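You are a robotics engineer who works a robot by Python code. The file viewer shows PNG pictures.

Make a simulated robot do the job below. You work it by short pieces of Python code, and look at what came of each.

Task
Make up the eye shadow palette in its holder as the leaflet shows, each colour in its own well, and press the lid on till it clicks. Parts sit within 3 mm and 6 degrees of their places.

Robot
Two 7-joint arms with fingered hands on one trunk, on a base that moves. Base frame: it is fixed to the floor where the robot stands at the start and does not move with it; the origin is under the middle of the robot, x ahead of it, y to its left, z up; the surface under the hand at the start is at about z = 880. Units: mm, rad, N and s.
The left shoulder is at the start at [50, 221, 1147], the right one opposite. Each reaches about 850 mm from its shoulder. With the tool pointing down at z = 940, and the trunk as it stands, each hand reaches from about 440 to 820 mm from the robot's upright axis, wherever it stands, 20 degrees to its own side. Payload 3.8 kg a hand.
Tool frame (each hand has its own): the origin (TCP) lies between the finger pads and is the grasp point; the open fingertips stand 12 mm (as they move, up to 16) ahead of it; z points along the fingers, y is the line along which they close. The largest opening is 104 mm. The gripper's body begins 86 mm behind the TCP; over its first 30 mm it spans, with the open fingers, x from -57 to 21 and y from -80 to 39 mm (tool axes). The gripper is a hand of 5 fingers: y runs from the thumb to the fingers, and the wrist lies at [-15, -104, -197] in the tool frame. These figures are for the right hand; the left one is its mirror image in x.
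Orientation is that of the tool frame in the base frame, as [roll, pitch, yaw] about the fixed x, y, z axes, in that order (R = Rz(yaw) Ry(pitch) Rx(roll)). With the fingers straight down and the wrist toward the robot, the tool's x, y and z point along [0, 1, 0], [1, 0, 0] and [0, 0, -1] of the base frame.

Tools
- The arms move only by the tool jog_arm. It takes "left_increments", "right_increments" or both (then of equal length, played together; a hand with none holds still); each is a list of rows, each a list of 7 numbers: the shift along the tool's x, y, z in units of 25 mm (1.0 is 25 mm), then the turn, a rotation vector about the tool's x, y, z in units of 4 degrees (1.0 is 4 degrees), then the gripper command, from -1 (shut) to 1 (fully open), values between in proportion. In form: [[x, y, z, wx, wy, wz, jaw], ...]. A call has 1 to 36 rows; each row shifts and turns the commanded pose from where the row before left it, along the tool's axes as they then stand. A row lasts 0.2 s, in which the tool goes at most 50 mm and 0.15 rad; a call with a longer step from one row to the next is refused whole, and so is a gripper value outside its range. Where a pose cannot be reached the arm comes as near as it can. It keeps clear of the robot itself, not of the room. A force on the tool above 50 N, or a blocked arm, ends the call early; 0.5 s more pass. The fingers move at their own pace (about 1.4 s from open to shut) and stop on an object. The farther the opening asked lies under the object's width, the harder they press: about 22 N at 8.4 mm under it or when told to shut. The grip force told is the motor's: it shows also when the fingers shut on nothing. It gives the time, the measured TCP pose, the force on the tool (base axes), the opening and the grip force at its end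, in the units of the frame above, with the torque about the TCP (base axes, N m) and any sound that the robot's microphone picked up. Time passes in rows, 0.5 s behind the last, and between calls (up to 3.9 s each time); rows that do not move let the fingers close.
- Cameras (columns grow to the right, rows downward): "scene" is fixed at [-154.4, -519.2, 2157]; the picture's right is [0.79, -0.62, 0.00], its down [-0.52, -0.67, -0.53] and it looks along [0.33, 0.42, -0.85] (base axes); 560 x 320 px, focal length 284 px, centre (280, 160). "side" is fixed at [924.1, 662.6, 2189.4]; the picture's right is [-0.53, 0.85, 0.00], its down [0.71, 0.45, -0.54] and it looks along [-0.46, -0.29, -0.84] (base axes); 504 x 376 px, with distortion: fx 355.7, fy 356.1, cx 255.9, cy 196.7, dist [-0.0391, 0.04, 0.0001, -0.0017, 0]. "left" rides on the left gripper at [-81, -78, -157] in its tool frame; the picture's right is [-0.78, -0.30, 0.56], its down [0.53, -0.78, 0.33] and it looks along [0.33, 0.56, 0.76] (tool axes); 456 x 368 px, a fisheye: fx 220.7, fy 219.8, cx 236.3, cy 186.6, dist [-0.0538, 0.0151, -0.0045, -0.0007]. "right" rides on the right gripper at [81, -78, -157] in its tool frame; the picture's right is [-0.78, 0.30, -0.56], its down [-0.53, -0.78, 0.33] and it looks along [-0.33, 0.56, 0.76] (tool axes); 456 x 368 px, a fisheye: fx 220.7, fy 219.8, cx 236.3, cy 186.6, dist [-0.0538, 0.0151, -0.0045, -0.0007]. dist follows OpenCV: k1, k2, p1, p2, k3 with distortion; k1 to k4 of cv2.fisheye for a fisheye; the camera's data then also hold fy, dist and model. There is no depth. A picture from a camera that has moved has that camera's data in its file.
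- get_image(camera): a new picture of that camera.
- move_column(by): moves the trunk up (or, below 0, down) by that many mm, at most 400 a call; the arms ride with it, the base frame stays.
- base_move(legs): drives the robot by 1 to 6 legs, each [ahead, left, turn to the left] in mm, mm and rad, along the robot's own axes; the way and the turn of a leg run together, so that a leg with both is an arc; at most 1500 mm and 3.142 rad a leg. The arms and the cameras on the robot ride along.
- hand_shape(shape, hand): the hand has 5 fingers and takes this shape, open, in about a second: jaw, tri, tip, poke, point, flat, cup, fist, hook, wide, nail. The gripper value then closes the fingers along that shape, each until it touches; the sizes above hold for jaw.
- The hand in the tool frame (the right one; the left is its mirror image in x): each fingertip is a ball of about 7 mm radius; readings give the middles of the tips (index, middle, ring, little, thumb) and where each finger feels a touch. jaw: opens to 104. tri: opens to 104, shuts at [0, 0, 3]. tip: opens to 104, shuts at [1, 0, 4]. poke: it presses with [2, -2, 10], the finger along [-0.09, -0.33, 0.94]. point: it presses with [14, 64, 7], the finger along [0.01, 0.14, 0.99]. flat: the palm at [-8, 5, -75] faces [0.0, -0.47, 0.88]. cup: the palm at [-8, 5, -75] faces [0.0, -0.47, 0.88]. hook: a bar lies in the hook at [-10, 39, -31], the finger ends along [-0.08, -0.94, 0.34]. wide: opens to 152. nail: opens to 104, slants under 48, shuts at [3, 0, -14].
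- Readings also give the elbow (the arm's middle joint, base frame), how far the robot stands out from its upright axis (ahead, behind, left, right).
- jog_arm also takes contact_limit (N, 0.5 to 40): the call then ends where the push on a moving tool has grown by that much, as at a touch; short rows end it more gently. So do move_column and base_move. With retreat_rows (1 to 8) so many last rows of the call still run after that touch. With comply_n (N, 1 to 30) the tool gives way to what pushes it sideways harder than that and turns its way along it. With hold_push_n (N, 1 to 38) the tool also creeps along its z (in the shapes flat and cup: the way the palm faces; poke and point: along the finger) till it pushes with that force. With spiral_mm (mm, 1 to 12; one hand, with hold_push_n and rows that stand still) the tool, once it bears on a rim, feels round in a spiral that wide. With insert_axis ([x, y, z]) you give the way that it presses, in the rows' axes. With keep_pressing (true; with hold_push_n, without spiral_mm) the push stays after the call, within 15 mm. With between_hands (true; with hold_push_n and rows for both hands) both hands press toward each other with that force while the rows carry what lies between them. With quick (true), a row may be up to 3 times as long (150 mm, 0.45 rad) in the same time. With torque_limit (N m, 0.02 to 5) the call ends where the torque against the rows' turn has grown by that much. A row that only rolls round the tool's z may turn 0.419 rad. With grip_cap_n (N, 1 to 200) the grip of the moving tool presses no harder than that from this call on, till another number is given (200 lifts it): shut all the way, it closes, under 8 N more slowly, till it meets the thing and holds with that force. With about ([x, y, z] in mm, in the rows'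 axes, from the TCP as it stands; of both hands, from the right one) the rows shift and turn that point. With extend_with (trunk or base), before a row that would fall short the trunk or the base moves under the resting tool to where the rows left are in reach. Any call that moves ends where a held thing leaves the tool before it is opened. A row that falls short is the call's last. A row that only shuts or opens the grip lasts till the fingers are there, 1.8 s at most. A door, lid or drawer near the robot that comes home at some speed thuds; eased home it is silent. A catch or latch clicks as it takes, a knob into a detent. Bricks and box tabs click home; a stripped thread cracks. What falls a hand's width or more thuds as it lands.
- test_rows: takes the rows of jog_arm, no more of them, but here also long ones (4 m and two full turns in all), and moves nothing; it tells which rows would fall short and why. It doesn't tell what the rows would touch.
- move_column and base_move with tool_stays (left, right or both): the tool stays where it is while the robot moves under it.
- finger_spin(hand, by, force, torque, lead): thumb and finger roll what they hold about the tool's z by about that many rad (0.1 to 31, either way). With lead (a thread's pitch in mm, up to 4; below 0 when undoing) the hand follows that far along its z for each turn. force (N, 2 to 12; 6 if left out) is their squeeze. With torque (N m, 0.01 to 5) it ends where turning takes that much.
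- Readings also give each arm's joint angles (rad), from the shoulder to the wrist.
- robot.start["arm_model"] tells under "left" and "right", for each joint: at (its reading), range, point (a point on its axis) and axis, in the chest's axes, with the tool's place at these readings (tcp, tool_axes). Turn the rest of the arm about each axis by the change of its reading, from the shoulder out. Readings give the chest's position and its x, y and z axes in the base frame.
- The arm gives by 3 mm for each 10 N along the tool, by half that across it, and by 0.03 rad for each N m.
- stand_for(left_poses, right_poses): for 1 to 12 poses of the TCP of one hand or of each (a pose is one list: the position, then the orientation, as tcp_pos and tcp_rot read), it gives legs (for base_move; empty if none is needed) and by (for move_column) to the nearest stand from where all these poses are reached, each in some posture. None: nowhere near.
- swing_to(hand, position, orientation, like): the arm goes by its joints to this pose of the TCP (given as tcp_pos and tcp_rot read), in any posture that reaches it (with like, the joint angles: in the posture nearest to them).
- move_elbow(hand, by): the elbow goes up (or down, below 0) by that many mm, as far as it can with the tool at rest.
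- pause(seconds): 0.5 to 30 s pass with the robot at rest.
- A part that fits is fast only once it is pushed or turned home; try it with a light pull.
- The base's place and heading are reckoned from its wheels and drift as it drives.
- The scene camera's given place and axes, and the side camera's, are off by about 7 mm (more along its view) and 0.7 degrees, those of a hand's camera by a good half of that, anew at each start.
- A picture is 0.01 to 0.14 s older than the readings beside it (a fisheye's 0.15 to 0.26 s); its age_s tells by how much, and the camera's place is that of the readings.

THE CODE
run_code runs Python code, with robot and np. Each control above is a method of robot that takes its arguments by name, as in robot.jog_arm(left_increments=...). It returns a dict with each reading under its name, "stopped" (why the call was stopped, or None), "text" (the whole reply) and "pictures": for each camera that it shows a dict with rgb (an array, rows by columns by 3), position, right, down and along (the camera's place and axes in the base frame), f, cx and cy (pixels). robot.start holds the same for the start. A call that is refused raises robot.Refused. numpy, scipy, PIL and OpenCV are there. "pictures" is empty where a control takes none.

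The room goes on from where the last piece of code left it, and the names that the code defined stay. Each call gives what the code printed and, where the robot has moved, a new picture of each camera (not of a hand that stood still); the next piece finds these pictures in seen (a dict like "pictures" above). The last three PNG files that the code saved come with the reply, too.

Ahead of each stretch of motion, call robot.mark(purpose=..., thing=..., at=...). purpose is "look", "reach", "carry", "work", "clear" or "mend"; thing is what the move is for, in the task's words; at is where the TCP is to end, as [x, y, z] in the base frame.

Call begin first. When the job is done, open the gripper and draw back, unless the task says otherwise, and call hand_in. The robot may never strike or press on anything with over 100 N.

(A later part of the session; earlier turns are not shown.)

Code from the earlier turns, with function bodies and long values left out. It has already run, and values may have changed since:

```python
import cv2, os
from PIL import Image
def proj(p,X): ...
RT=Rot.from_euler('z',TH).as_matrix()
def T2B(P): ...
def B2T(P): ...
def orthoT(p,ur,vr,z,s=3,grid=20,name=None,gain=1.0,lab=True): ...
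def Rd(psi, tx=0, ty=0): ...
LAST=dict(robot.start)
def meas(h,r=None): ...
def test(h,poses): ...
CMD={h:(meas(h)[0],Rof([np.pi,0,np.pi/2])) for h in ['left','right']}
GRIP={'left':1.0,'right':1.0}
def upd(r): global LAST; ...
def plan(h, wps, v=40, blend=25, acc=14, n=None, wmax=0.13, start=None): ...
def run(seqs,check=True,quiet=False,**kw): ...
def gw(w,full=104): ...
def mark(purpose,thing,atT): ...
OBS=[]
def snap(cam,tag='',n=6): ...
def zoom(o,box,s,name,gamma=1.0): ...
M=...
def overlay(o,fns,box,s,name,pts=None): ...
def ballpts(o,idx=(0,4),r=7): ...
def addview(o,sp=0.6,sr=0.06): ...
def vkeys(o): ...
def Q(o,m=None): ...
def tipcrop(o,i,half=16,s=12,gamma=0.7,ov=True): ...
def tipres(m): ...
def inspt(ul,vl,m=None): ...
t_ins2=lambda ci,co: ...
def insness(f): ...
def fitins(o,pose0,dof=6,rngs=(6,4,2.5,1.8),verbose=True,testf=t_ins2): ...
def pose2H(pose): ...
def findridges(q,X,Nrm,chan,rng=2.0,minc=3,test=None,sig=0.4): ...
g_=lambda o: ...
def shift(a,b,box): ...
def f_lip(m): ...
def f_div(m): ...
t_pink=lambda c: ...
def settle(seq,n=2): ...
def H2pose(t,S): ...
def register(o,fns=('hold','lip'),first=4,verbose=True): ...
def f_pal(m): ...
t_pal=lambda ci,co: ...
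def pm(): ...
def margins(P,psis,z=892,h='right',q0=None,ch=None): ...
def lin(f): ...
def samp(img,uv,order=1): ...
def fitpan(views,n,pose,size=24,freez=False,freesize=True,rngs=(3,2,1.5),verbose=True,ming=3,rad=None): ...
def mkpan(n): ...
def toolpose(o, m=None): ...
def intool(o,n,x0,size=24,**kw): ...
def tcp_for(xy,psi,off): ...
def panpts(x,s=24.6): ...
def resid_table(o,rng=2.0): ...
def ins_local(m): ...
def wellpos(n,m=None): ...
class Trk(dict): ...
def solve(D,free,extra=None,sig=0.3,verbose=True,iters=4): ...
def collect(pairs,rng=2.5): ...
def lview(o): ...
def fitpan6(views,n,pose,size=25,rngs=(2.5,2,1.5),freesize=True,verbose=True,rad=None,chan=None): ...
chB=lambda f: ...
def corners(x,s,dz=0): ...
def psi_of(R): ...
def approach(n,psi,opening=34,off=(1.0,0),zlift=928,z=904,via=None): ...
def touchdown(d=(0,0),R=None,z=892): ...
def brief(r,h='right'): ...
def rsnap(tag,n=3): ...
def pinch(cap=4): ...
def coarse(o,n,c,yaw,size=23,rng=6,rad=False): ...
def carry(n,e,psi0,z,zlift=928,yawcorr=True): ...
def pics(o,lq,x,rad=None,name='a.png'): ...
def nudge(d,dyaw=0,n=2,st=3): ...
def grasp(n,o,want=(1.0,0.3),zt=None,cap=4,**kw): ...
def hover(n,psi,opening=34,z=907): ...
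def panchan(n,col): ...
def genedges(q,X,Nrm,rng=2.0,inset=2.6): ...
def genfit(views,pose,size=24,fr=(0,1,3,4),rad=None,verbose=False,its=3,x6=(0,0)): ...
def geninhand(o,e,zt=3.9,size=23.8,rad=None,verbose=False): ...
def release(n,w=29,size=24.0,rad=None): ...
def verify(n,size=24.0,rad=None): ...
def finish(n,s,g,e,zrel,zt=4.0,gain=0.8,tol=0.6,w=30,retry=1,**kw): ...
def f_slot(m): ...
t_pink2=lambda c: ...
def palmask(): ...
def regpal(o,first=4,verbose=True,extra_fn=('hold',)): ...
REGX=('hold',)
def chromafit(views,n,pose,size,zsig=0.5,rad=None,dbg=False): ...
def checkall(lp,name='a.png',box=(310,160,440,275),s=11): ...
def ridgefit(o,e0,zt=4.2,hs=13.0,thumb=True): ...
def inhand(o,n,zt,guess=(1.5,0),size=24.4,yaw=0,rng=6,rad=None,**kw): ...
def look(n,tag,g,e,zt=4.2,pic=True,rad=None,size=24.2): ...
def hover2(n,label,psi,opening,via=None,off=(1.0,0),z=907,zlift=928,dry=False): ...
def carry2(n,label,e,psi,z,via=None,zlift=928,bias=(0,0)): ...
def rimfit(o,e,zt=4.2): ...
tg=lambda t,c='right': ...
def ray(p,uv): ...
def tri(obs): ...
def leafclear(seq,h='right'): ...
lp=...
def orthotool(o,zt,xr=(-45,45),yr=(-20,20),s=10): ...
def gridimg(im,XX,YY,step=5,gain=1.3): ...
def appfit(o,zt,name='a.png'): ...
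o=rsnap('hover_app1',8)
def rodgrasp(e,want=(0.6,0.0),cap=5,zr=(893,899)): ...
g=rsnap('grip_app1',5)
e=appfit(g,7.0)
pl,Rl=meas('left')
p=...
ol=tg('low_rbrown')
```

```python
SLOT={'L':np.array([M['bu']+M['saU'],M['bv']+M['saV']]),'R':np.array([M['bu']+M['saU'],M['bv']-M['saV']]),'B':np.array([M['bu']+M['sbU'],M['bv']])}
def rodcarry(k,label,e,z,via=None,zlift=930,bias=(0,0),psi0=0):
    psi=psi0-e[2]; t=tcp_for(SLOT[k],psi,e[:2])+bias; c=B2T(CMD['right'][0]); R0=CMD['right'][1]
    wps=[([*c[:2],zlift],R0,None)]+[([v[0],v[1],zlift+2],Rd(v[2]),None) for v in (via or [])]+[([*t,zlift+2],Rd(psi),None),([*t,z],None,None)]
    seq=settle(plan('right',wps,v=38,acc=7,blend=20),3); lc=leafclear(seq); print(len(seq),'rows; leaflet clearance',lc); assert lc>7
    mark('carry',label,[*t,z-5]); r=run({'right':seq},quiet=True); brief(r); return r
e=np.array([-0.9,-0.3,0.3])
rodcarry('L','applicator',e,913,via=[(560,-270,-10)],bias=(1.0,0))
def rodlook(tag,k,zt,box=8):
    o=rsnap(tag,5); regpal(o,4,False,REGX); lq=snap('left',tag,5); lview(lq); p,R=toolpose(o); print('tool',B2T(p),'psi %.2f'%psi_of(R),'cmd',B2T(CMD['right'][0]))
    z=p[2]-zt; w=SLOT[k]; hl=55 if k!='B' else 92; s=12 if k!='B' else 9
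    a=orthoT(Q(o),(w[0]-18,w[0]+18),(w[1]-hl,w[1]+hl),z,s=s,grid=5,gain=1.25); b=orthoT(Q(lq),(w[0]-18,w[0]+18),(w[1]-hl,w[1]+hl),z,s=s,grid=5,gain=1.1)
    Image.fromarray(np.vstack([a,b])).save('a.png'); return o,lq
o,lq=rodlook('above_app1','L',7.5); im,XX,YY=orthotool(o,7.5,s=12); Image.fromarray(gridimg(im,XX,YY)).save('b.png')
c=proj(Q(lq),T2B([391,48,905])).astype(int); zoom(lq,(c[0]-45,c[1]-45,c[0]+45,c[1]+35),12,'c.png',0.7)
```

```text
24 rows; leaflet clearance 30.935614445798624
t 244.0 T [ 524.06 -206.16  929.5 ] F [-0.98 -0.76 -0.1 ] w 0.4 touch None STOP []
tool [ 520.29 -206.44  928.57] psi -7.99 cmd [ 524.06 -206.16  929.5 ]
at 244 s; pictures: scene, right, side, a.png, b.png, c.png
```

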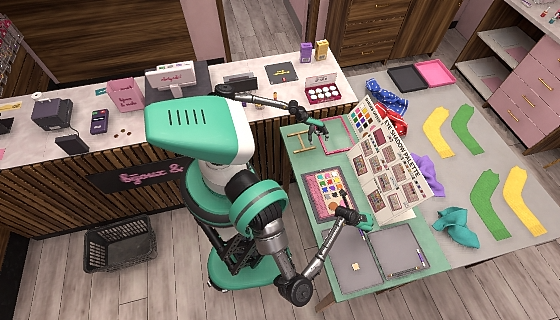

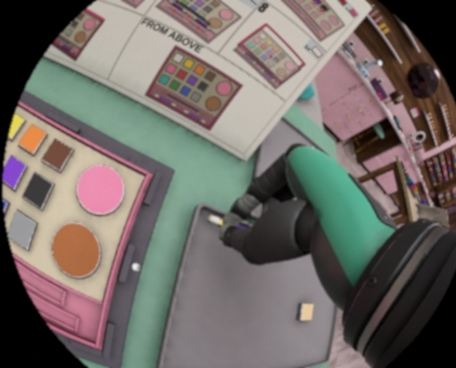

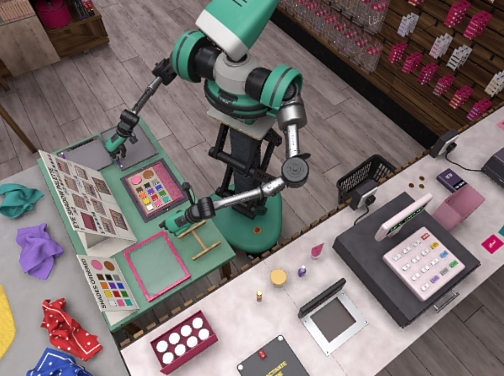

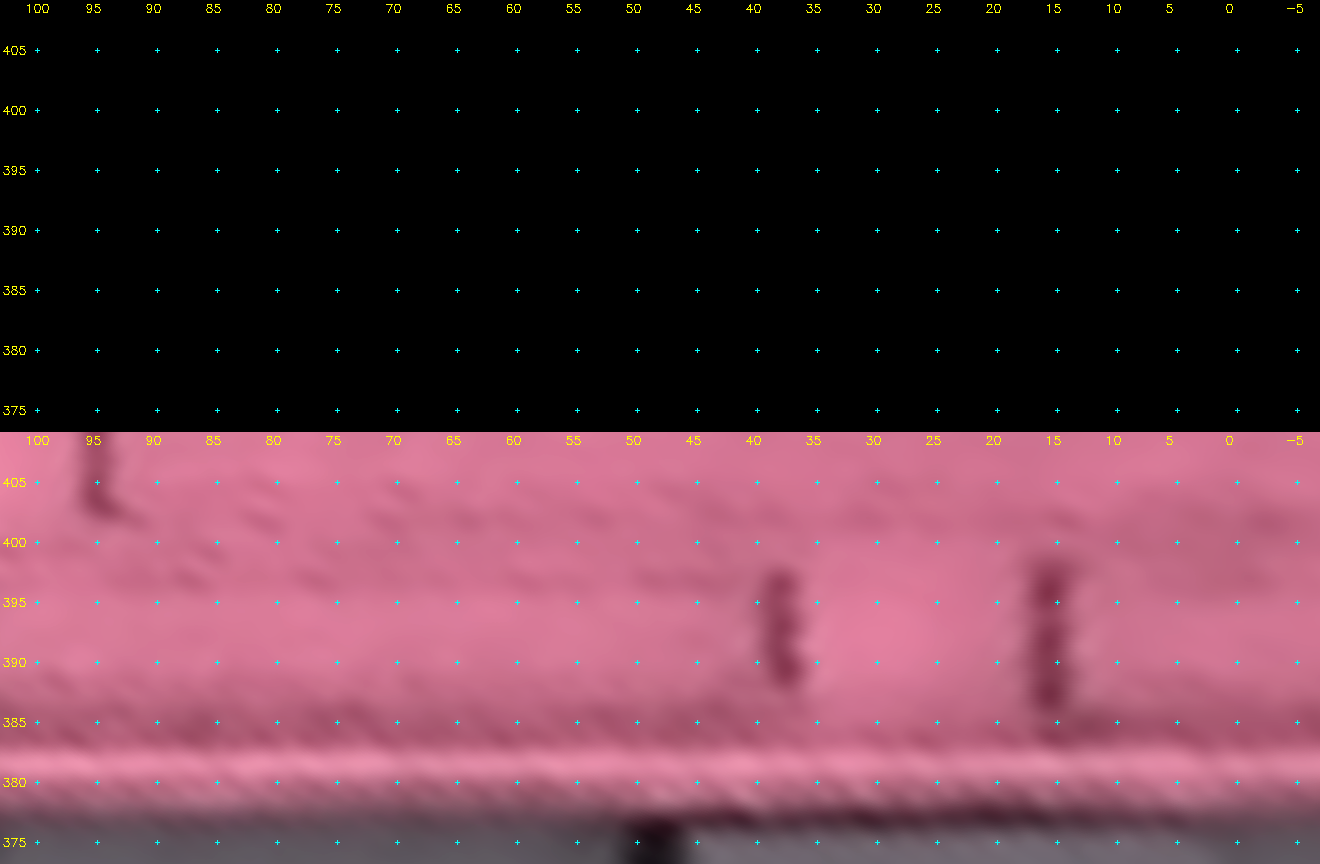

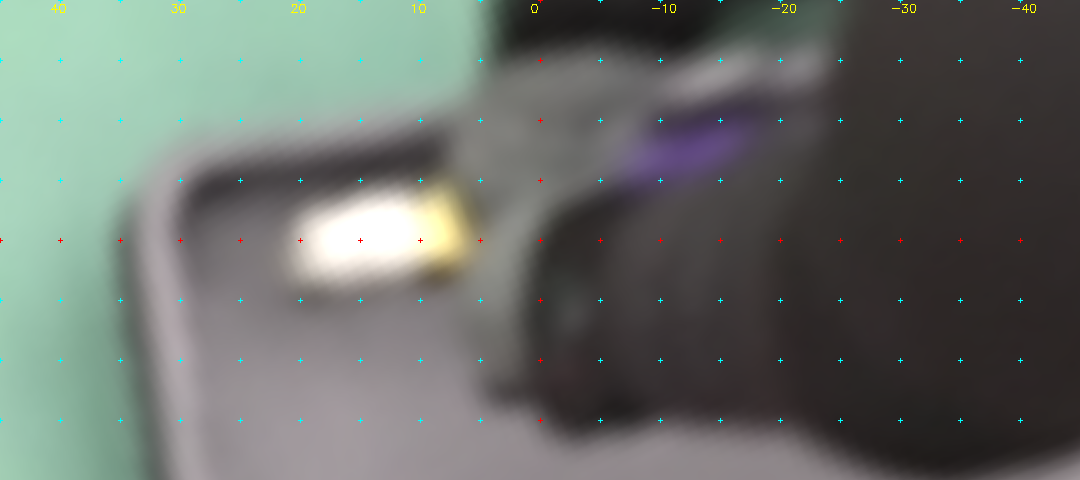

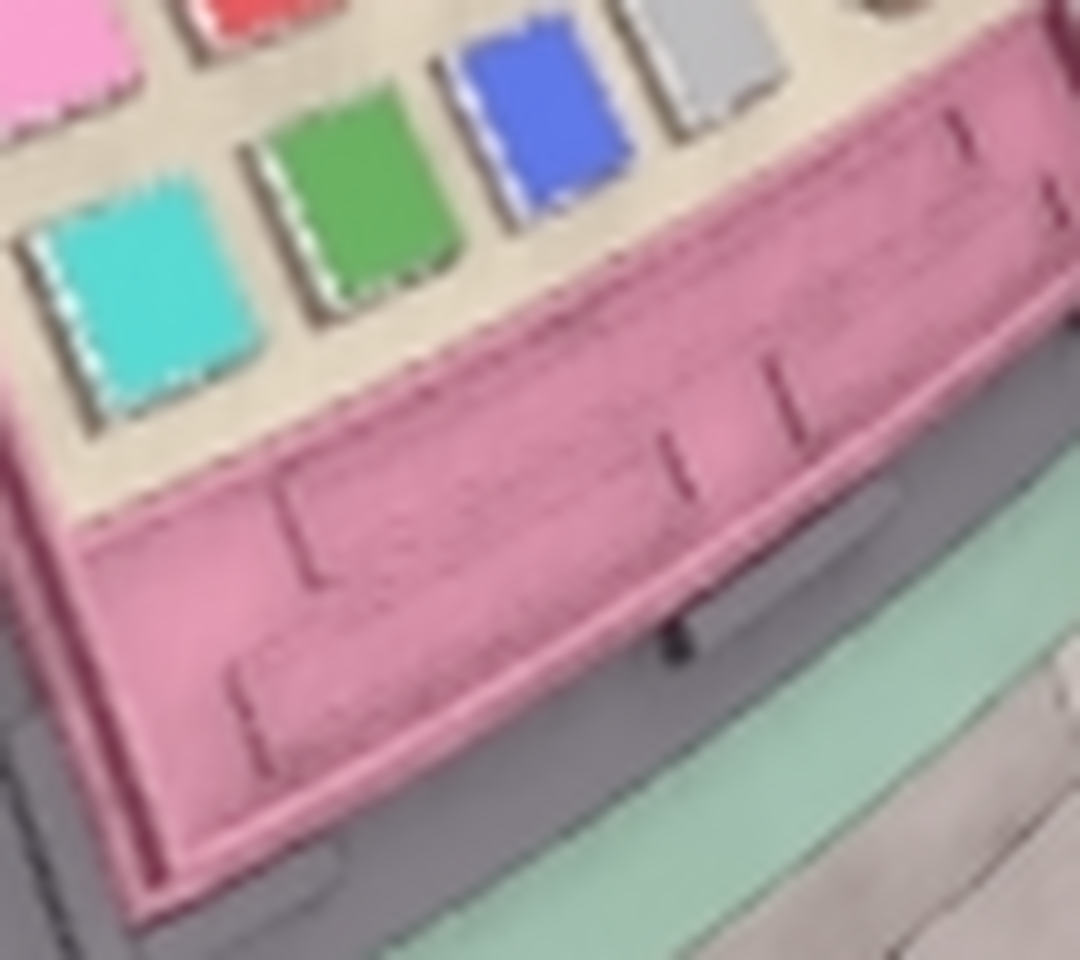

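```python
print(LAST['text'][:2500]); print(LAST['stopped'])
o=rsnap('dropped',10); regpal(o,4,False,REGX); sc=snap('scene','dropped',10); sd=snap('side','dropped',10); lq=snap('left','dropped',10); lview(lq)
ims=[orthoT(Q(x),(490,580),(-300,-160),889.5,s=6,grid=10,gain=1.2) for x in (o,lq)]; ims2=[orthoT(Q(x),(490,580),(-300,-160),889.5,s=6,grid=10,gain=1.0) for x in (sc,sd)]
Image.fromarray(np.vstack([np.hstack(ims),np.hstack(ims2)])).save('a.png'); zoom(lq,(0,0,456,368),2,'b.png')
```

```text
time: 244.0
left_tcp_pos: [538.6, 29.5, 985.4]
left_tcp_rot: [-3.14, 0.607, 1.211]
left_ft_force: [-0.1, -0.4, 0.3]
left_moment: [-0.03, -0.01, 0.02]
left_gripper_width: 68.0
left_grip_force: 0.0
left_shape: tip
left_fingertips: [[0.3, 40.6, 4.1], [8.7, -4.0, -47.3], [24.4, -7.0, -55.7], [36.0, -8.0, -61.8], [-0.1, -41.2, 2.8]]
left_joint angles: [1.133, 0.7, -1.41, 1.468, -1.567, 0.585, -2.726]
left_elbow: [235.2, 386.5, 1206.0]
right_tcp_pos: [395.6, -400.8, 929.5]
right_tcp_rot: [3.138, -0.001, 1.013]
right_ft_force: [-1.2, -0.3, -0.1]
right_moment: [0.03, 0.01, 0.0]
right_gripper_width: 0.4
right_grip_force: 4.6
right_shape: tip
right_fingertips: [[1.6, 6.2, 3.7], [-7.8, -2.5, -57.1], [-24.7, -4.1, -63.1], [-37.5, -6.0, -69.3], [-0.5, -6.0, 1.6]]
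right_joint angles: [-0.307, 0.826, 0.101, 2.096, 0.311, -1.267, 0.923]
right_elbow: [-20.5, -438.4, 1112.9]
right joints allow a turn about the tool's z of: [1.047, -3.84]
trunk travel left (down, up): [-378.0, 79.0]
robot x, y, heading: [-3.3, -1.1, 0.001]
stands out: [602.0, 322.0, 457.0, 515.0]
chest position: [-24.5, -1.7, 1307.2]
chest axes: [[0.9998, 0.0, -0.0178], [0.0, 1.0, 0.0011], [0.0178, -0.0011, 0.9998]]
stopped in row 11 (right hand): the held thing left the tool; the commanded pose is now the measured one
stopped in row 11 (right hand): the held thing left the tool; the commanded pose is now the measured one
at 244 s; pictures: a.png, b.png
```

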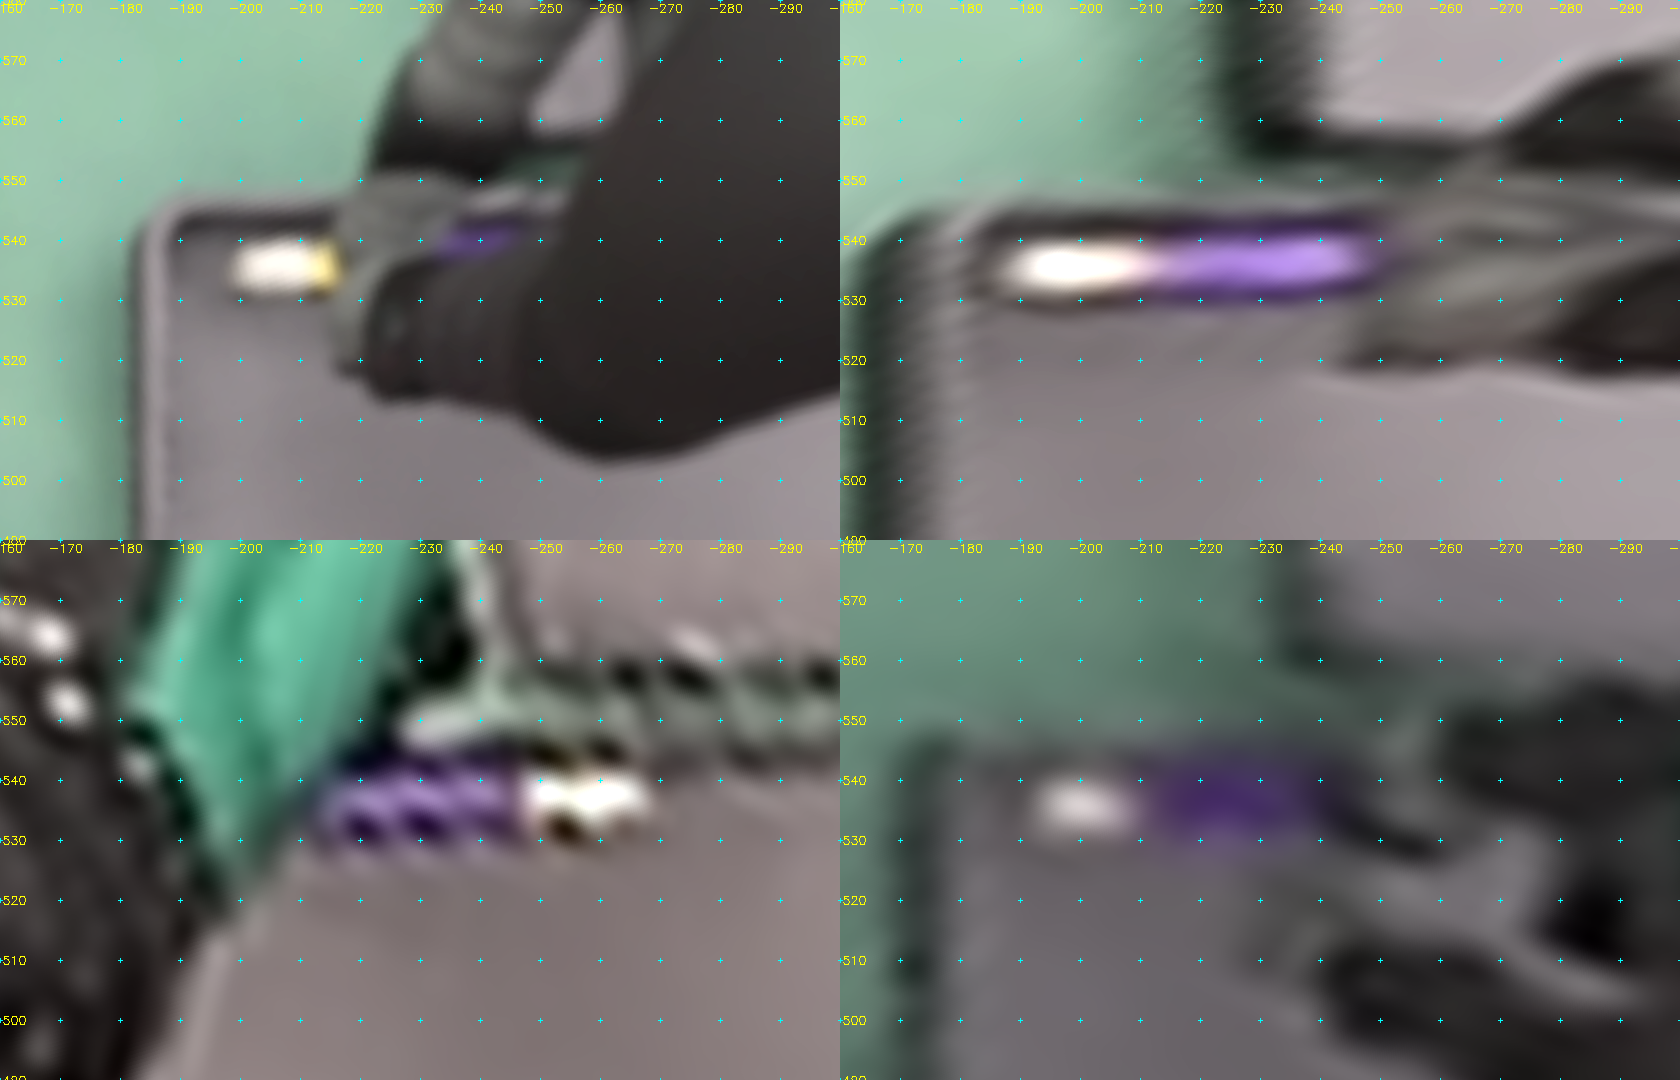

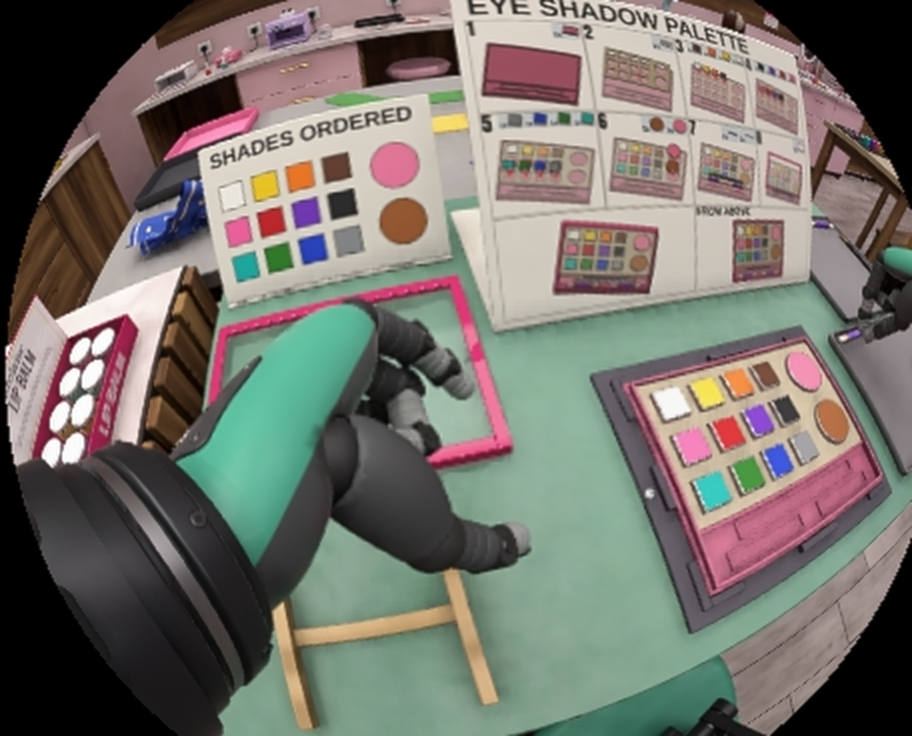

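```python
od=tg('dropped'); ld=tg('dropped','left')
views=[od,tg('low_rpink'),tg('low_rbrown'),tg('hover_rpink'),tg('grip_rpink')]
for x in views: print(x['tag'],B2T(Q(x)['position']))
# profiles across tray 1's far rim (along u) and left rim (along v), on the plane z=886
def prof(o,P0,P1,spread,z=886,n=120):
    t=np.linspace(0,1,n)[:,None]; P=np.array(P0)*(1-t)+np.array(P1)*t; acc=0
    for s in np.linspace(-1,1,15):
        X=T2B(np.c_[P+s*np.array(spread),np.full(n,z)]); acc=acc+samp(o['f32'],proj(Q(o),X),3)
    return P,acc/15
import matplotlib; matplotlib.use('Agg'); import matplotlib.pyplot as plt
fig,ax=plt.subplots(2,1,figsize=(14,10))
for x in (od,tg('low_rpink'),tg('low_rbrown'),tg('above_rpink'),ld):
    uu=480 if x in (od,ld) else 420
    P,c=prof(x,(uu,-165),(uu,-205),(12,0)); ax[0].plot(P[:,1],c[:,0],label=x['tag']+x['cam'])
for x,vv in ((od,-194),(tg('hover_rpink'),-215),(tg('hover_blue'),-380),(tg('hover_green'),-330),(tg('hover_rbrown'),-330)):
    P,c=prof(x,(530,vv),(575,vv),(0,2 if x is od else 10)); ax[1].plot(P[:,0],c[:,0],label=x['tag']+str(B2T(Q(x)['position'])))
for a in ax: a.legend(); a.grid()
plt.savefig('a.png',dpi=90)
```

```text
dropped [ 454.77 -118.12 1083.96]
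low_rpink [ 402.68  -81.62 1061.3 ]
low_rbrown [ 344.85  -82.46 1061.92]
hover_rpink [ 540.42 -212.06 1061.8 ]
grip_rpink [ 543.3  -210.9  1050.91]
Traceback (most recent call last):
  File "code113", line 10, in <module>
    import matplotlib; matplotlib.use('Agg'); import matplotlib.pyplot as plt
    ^^^^^^^^^^^^^^^^^
ModuleNotFoundError: No module named 'matplotlib'
at 244 s; pictures: none, as the robot has not moved
```

```python
def plot(curves,W=1400,H=450):
    im=np.full((H,W,3),255,np.uint8); xs=np.concatenate([c[0] for c in curves]); ys=np.concatenate([c[1] for c in curves]); x0,x1,y0,y1=xs.min(),xs.max(),ys.min(),ys.max()
    cols=[(255,0,0),(0,150,0),(0,0,255),(200,120,0),(150,0,200),(0,160,160),(0,0,0)]
    for x in range(int(np.ceil(x0)),int(x1)+1):
        j=int((x-x0)/(x1-x0)*(W-1)); cv2.line(im,(j,0),(j,H),(170,170,170) if x%5==0 else (235,235,235),1)
        if x%5==0: cv2.putText(im,str(x),(j-14,H-4),0,0.45,(0,0,0),1)
    for k,(x,y,l) in enumerate(curves):
        P=np.c_[(x-x0)/(x1-x0)*(W-1),(H-20)-(y-y0)/(y1-y0)*(H-30)].astype(np.int32); cv2.polylines(im,[P],False,cols[k%7],1,cv2.LINE_AA); cv2.putText(im,l,(5,15+16*k),0,0.5,cols[k%7],1)
    return im
c1=[];c2=[]
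for x in (od,tg('low_rpink'),tg('low_rbrown'),tg('above_rpink'),ld):
    uu=480 if (x is od or x is ld) else 420
    P,c=prof(x,(uu,-165),(uu,-205),(12,0)); c1.append((P[:,1],c[:,0],x['tag']+x['cam']+str(B2T(Q(x)['position']))))
for x,vv in ((od,-194),(tg('hover_rpink'),-215),(tg('hover_blue'),-380),(tg('hover_green'),-330),(tg('hover_rbrown'),-330)):
    P,c=prof(x,(530,vv),(575,vv),(0,2 if x is od else 10)); c2.append((P[:,0],c[:,0],x['tag']+str(B2T(Q(x)['position']))))
Image.fromarray(np.vstack([plot(c1),plot(c2)])).save('a.png')
```

```text
at 244 s; pictures: a.png
```

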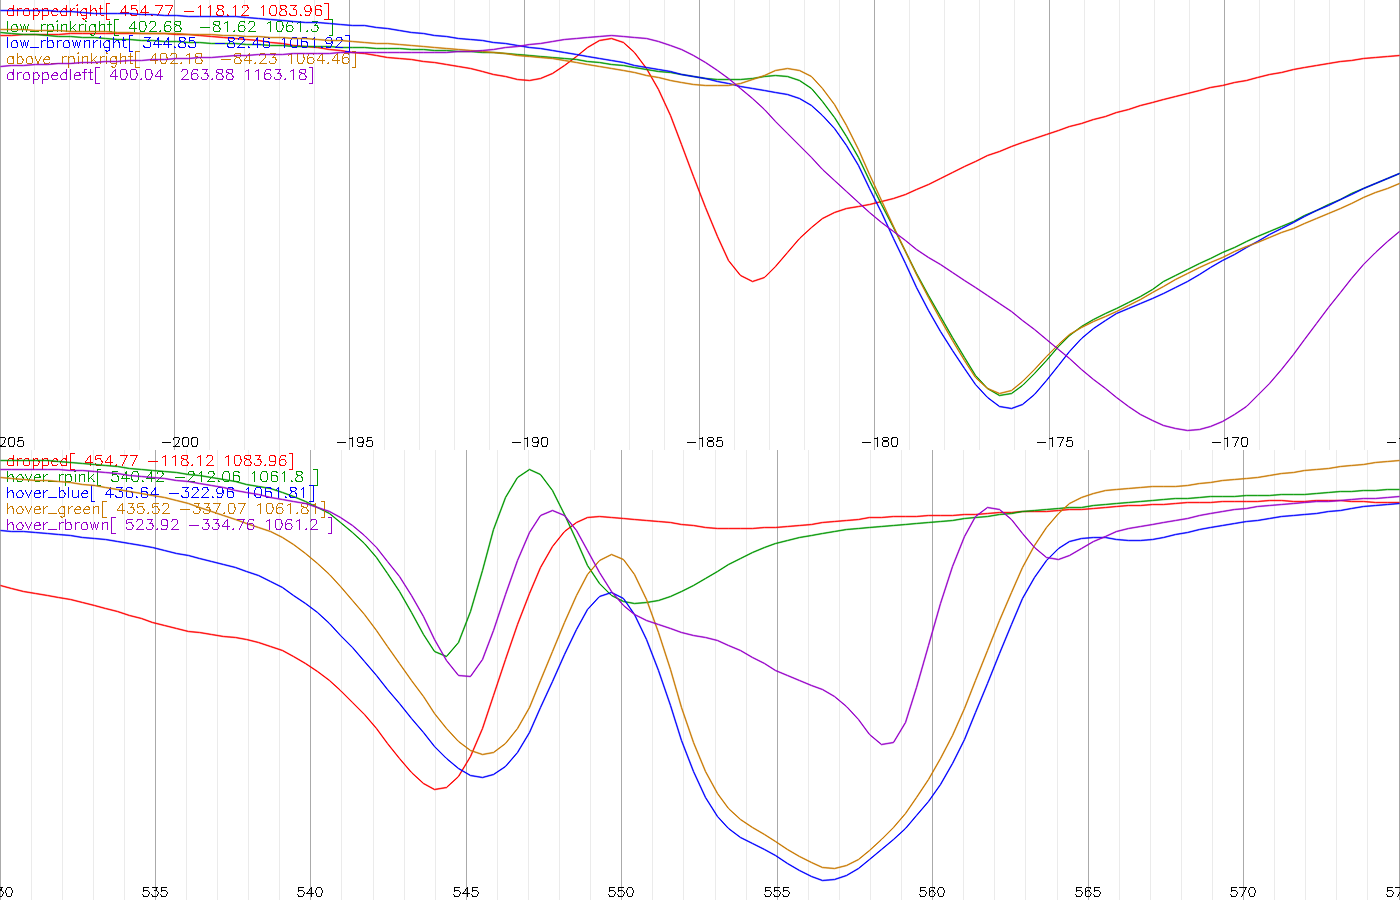

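```python
o=rsnap('dropped2',10); print('reading',B2T(o['position']),'tool',B2T(toolpose(o)[0]),B2T(meas('right')[0]), B2T(od['position']))
overlay(o,['hold','lip'],(0,80,230,368),4,'a.png')
for f in (9,5,3): regpal(o,f,True,REGX); print(B2T(toolpose(o)[0]),[round(M[k],2) for k in vkeys(o)])
overlay(o,['hold','lip'],(0,80,230,368),4,'b.png')
orthoT(Q(o),(490,580),(-300,-160),888,s=8,grid=10,gain=1.2,name='c.png');
```

```text
reading [ 457.72 -115.46 1085.8 ] tool [ 524.14 -206.46  929.34] [ 524.06 -206.16  929.5 ] [ 457.72 -115.46 1085.8 ]
v174_0=-7.39(0.24) v174_1=0.46(0.41) v174_2=-4.32(0.37) v174_3=-0.14(0.09) v174_4=0.16(0.07) v174_5=0.16(0.05)
right dropped2 hold 53 mad 0.17; 
[ 519.86 -199.43  928.49] [-7.39, 0.46, -4.32, -0.14, 0.16, 0.16]
v174_0=-7.39(0.24) v174_1=0.46(0.41) v174_2=-4.32(0.37) v174_3=-0.14(0.09) v174_4=0.16(0.07) v174_5=0.16(0.05)
right dropped2 hold 53 mad 0.17; 
[ 519.86 -199.43  928.49] [-7.39, 0.46, -4.32, -0.14, 0.16, 0.16]
v174_0=-7.39(0.24) v174_1=0.46(0.41) v174_2=-4.32(0.37) v174_3=-0.14(0.09) v174_4=0.16(0.07) v174_5=0.16(0.05)
right dropped2 hold 53 mad 0.17; 
[ 519.86 -199.43  928.49] [-7.39, 0.46, -4.32, -0.14, 0.16, 0.16]
at 244 s; pictures: a.png, b.png, c.png
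```

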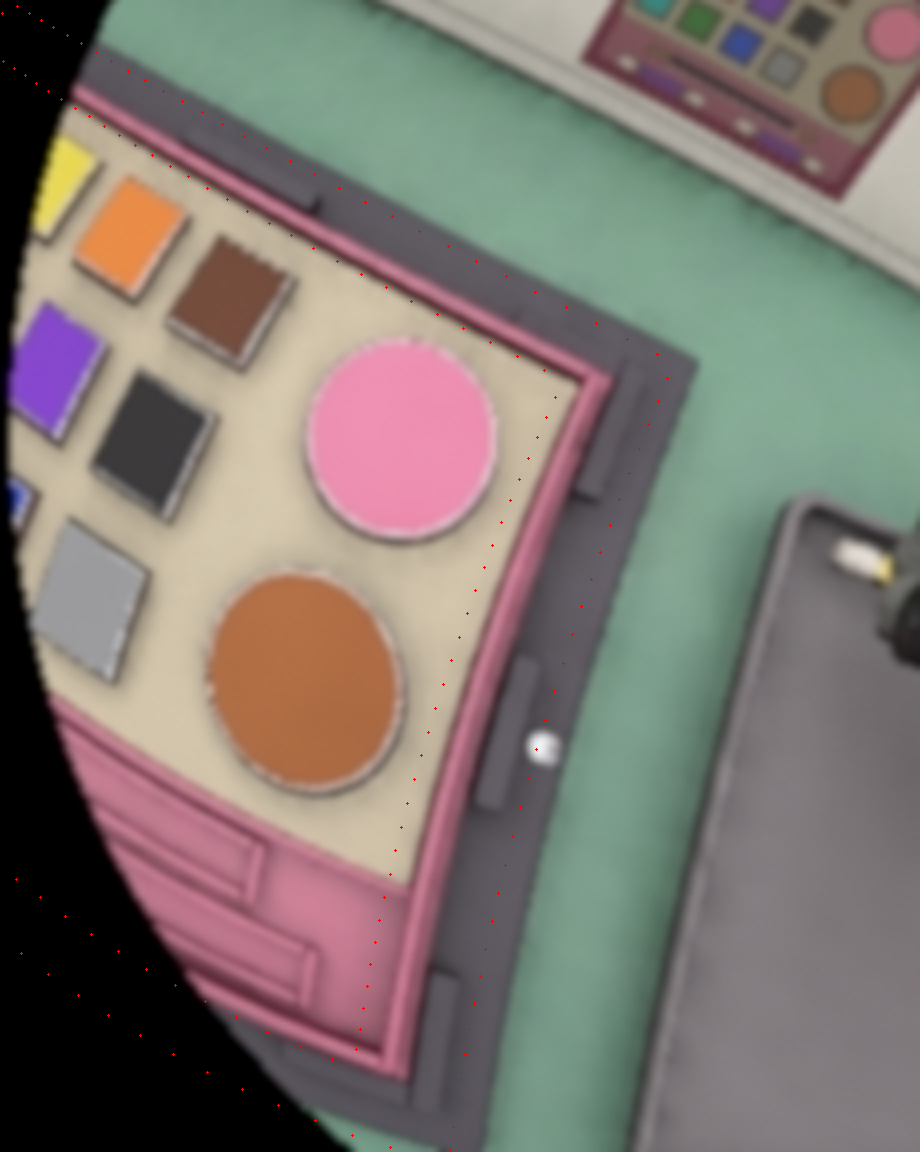

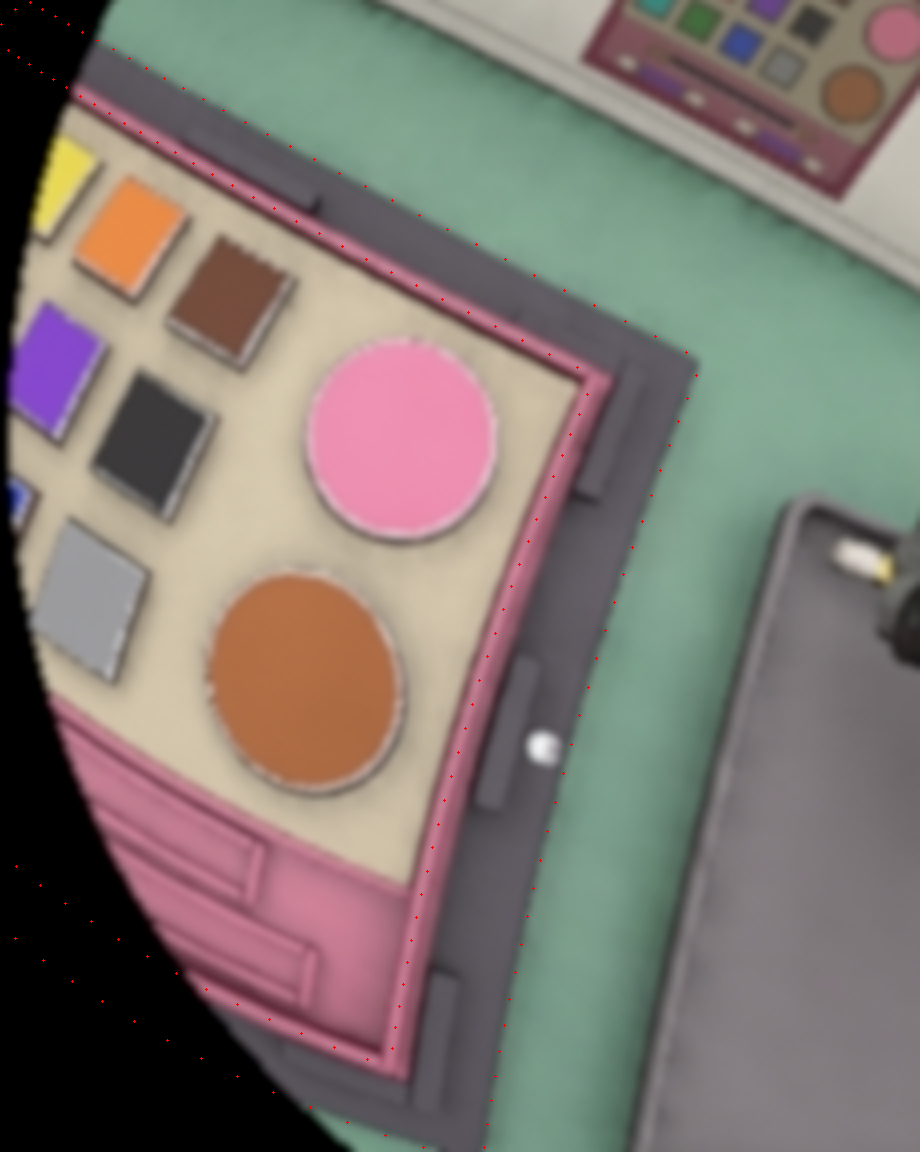

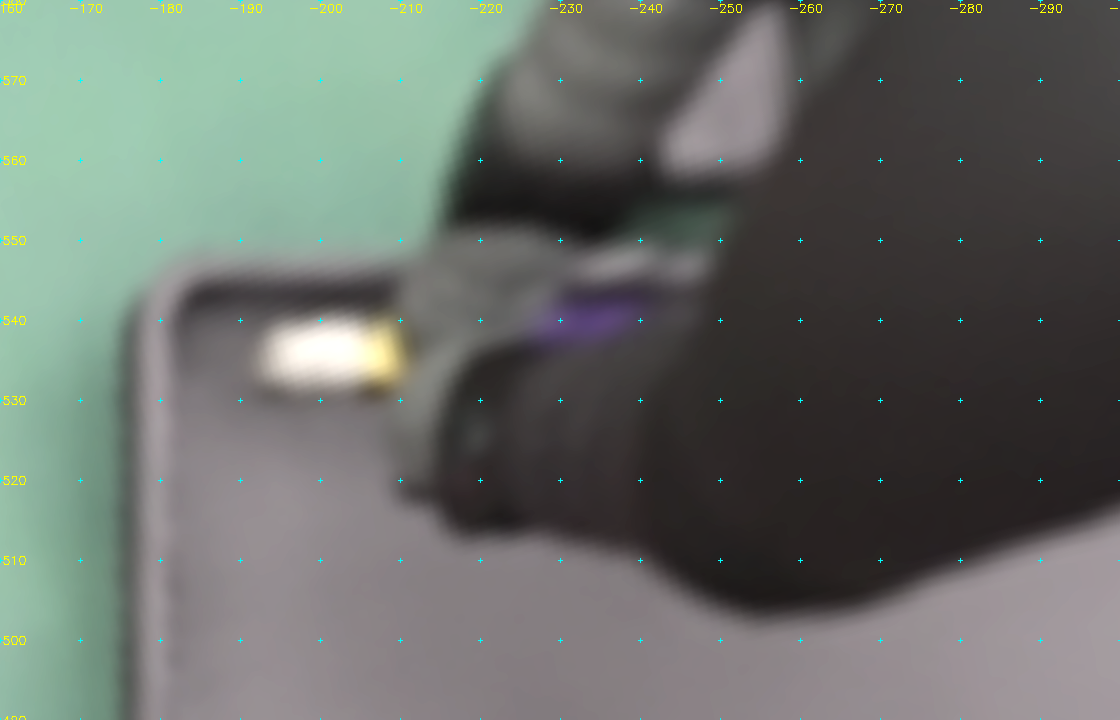

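```python
mark('mend','applicator',[531,-233,880])
r=upd(robot.hand_shape(shape='nail',hand='right')); GRIP['right']=1.0; brief(r); print(r['right_fingertips'])
c=B2T(CMD['right'][0])
seq=plan('right',[([529,-228,918],Rd(-2),gw(22)),([531,-233,896],Rd(0),gw(22))],v=8,acc=3,blend=8)
seq=[(p,R,gw(22)) for p,R,g in seq]; print(len(seq))
r=run({'right':settle(seq,3)},quiet=True); brief(r); print(r['right_fingertips'])
o=rsnap('hover_app1b',8)
for f in (6,3): regpal(o,f,False,REGX)
print(B2T(toolpose(o)[0])); lq=snap('left','hover_app1b',16); lview(lq)
c=proj(Q(lq),T2B([531,-233,900])).astype(int); zoom(lq,(c[0]-32,c[1]-45,min(c[0]+32,456),c[1]+22),16,'a.png',0.6); zoom(o,(175,160,305,290),8,'b.png',0.7)
```

```text
t 244.9 T [ 524.08 -205.71  929.9 ] F [-0.09 -0.04  0.3 ] w 95.8 touch None  []
[[0.9, 55.4, 3.4], [-9.0, -4.9, -47.9], [-25.4, -6.8, -56.2], [-35.6, -8.4, -63.7], [0.2, -56.4, 2.4]]
9
t 247.6 T [ 530.43 -232.87  897.8 ] F [-0.23  0.28 -0.03] w 22.2 touch None  []
[[3.0, 18.3, -13.4], [-8.8, -3.1, -47.2], [-25.0, -7.0, -55.8], [-36.2, -8.6, -61.7], [2.1, -18.3, -15.3]]
[ 529.37 -233.5   896.63]
at 248 s; pictures: scene, right, side, a.png, b.png
```

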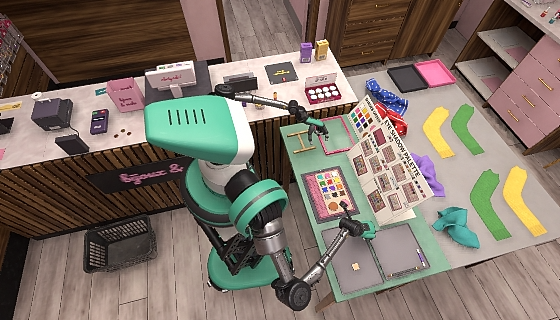

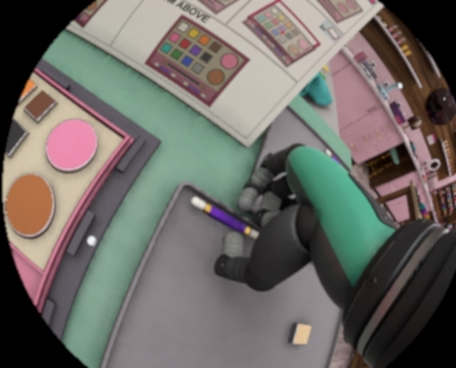

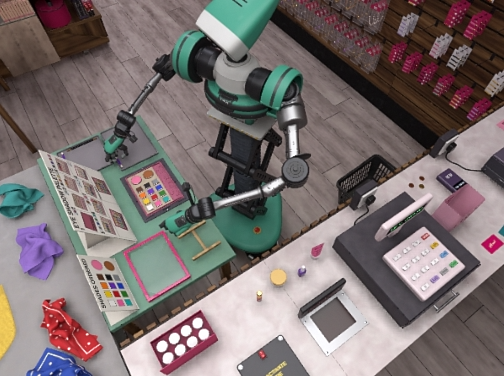

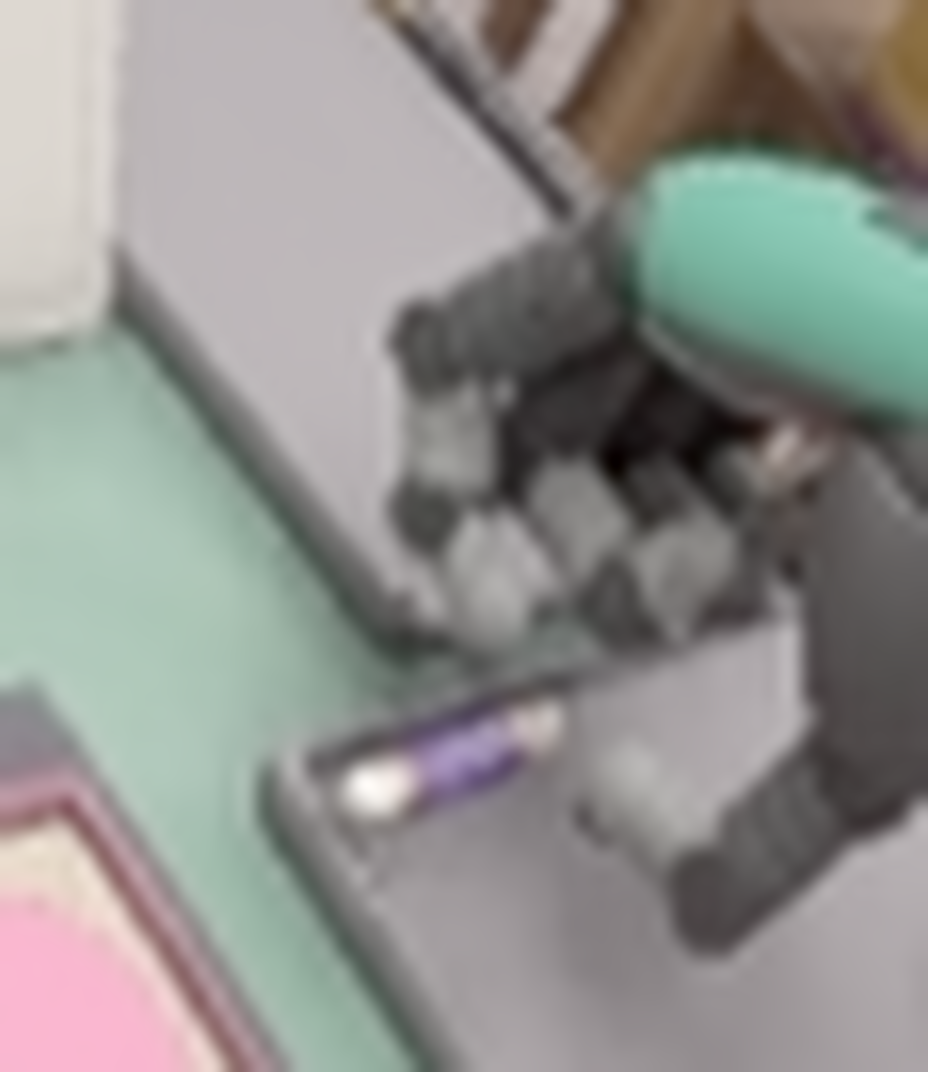

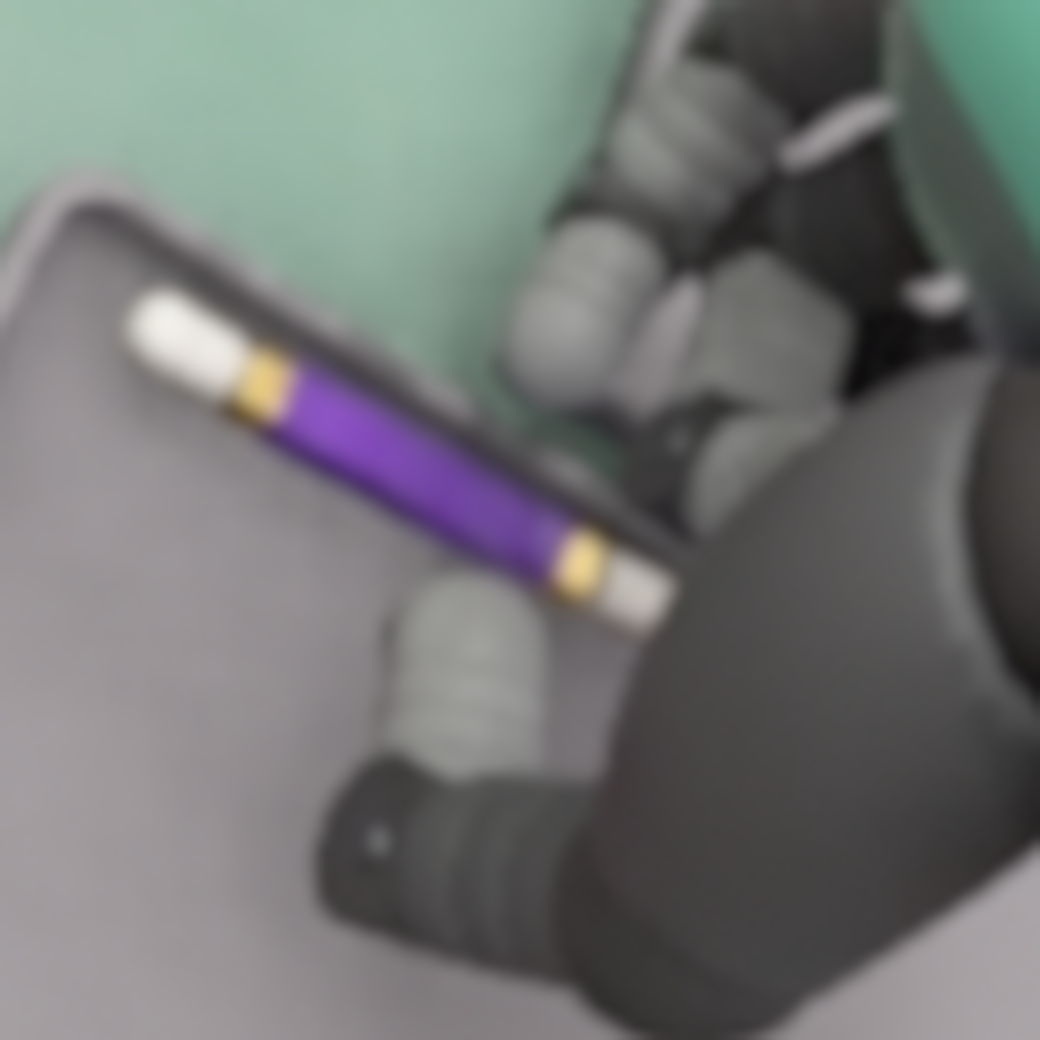

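```python
def sideview(view,o,xt=2.5,yr=(-55,60),zr=(-60,25),s=9,gamma=0.7):
    p,R=toolpose(o); ys=np.arange(yr[0],yr[1],1/s); zs=np.arange(zr[0],zr[1],1/s); YY,ZZ=np.meshgrid(ys,zs)
    X=p+np.stack([np.full(YY.shape,xt),YY,ZZ],-1)@R.T; uv=proj(Q(view),X).astype(np.float32)
    im=cv2.remap(view['f32'].astype(np.float32),uv[...,0],uv[...,1],cv2.INTER_CUBIC); v=(np.clip(im/255,0,1)**gamma*255).astype(np.uint8).copy()
    for y in range(int(np.ceil(yr[0]/10))*10,yr[1],10):
        j=int((y-yr[0])*s); cv2.putText(v,str(y),(j-10,12),0,0.4,(255,255,0),1)
        for z in range(int(np.ceil(zr[0]/10))*10,zr[1],10): i=int((z-zr[0])*s); cv2.drawMarker(v,(j,i),(0,255,255),cv2.MARKER_CROSS,5,1); cv2.putText(v,str(z),(2,i+4),0,0.4,(255,255,0),1)
    for t in o['tips'][[0,4]]: cv2.circle(v,(int((t[1]-yr[0])*s),int((t[2]-zr[0])*s)),int(7*s),(255,0,0),1)
    return v
Image.fromarray(sideview(lq,o)).save('a.png')
p,R=toolpose(o); e=appfit(o,p[2]-887.5,'b.png')
# tip shape, for comparison
oo=tg('low_orange'); print(psi_of(toolpose(oo)[1])); 
cand=[(x['tag'],round(psi_of(x['tcp'][1]))) for x in OBS if x['cam']=='right' and x['tag'].startswith(('low','rel'))]; print(cand)
```

```text
handle centre 1.83 7.47 len 37.3 width 11.1 yaw 1.60
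89.88225852139749
[('low_white', 89), ('rel_white', 89), ('rel_white2', 89), ('low_orange', 90), ('rel_orange', 90), ('low_brown', -1), ('low2_brown', -1), ('low3_brown', -1), ('rel_brown', -1), ('low_yellow', 89), ('rel_yellow', 89), ('low_pink', 89), ('low2_pink', 86), ('low3_pink', 86), ('rel_pink', 86), ('low_purple', 90), ('rel_purple', 90), ('low_red', -2), ('rel_red', -2), ('rel_red', -2), ('low_black', 90), ('rel_black', 90), ('low_teal', 87), ('rel_teal', 87), ('low_blue', 85), ('low_blue', 90), ('rel_blue', 90), ('low_green', 91), ('rel_green', 91), ('low_grey', 90), ('rel_grey', 90), ('low_rpink', 44), ('low_rpink', 44), ('low_rpink', 44), ('low_rpink', 44), ('low_rpink', 44), ('low_rpink', 44), ('rel_rpink', 44), ('low_rbrown', 45), ('rel_rbrown', 45)]
at 248 s; pictures: a.png, b.png
```

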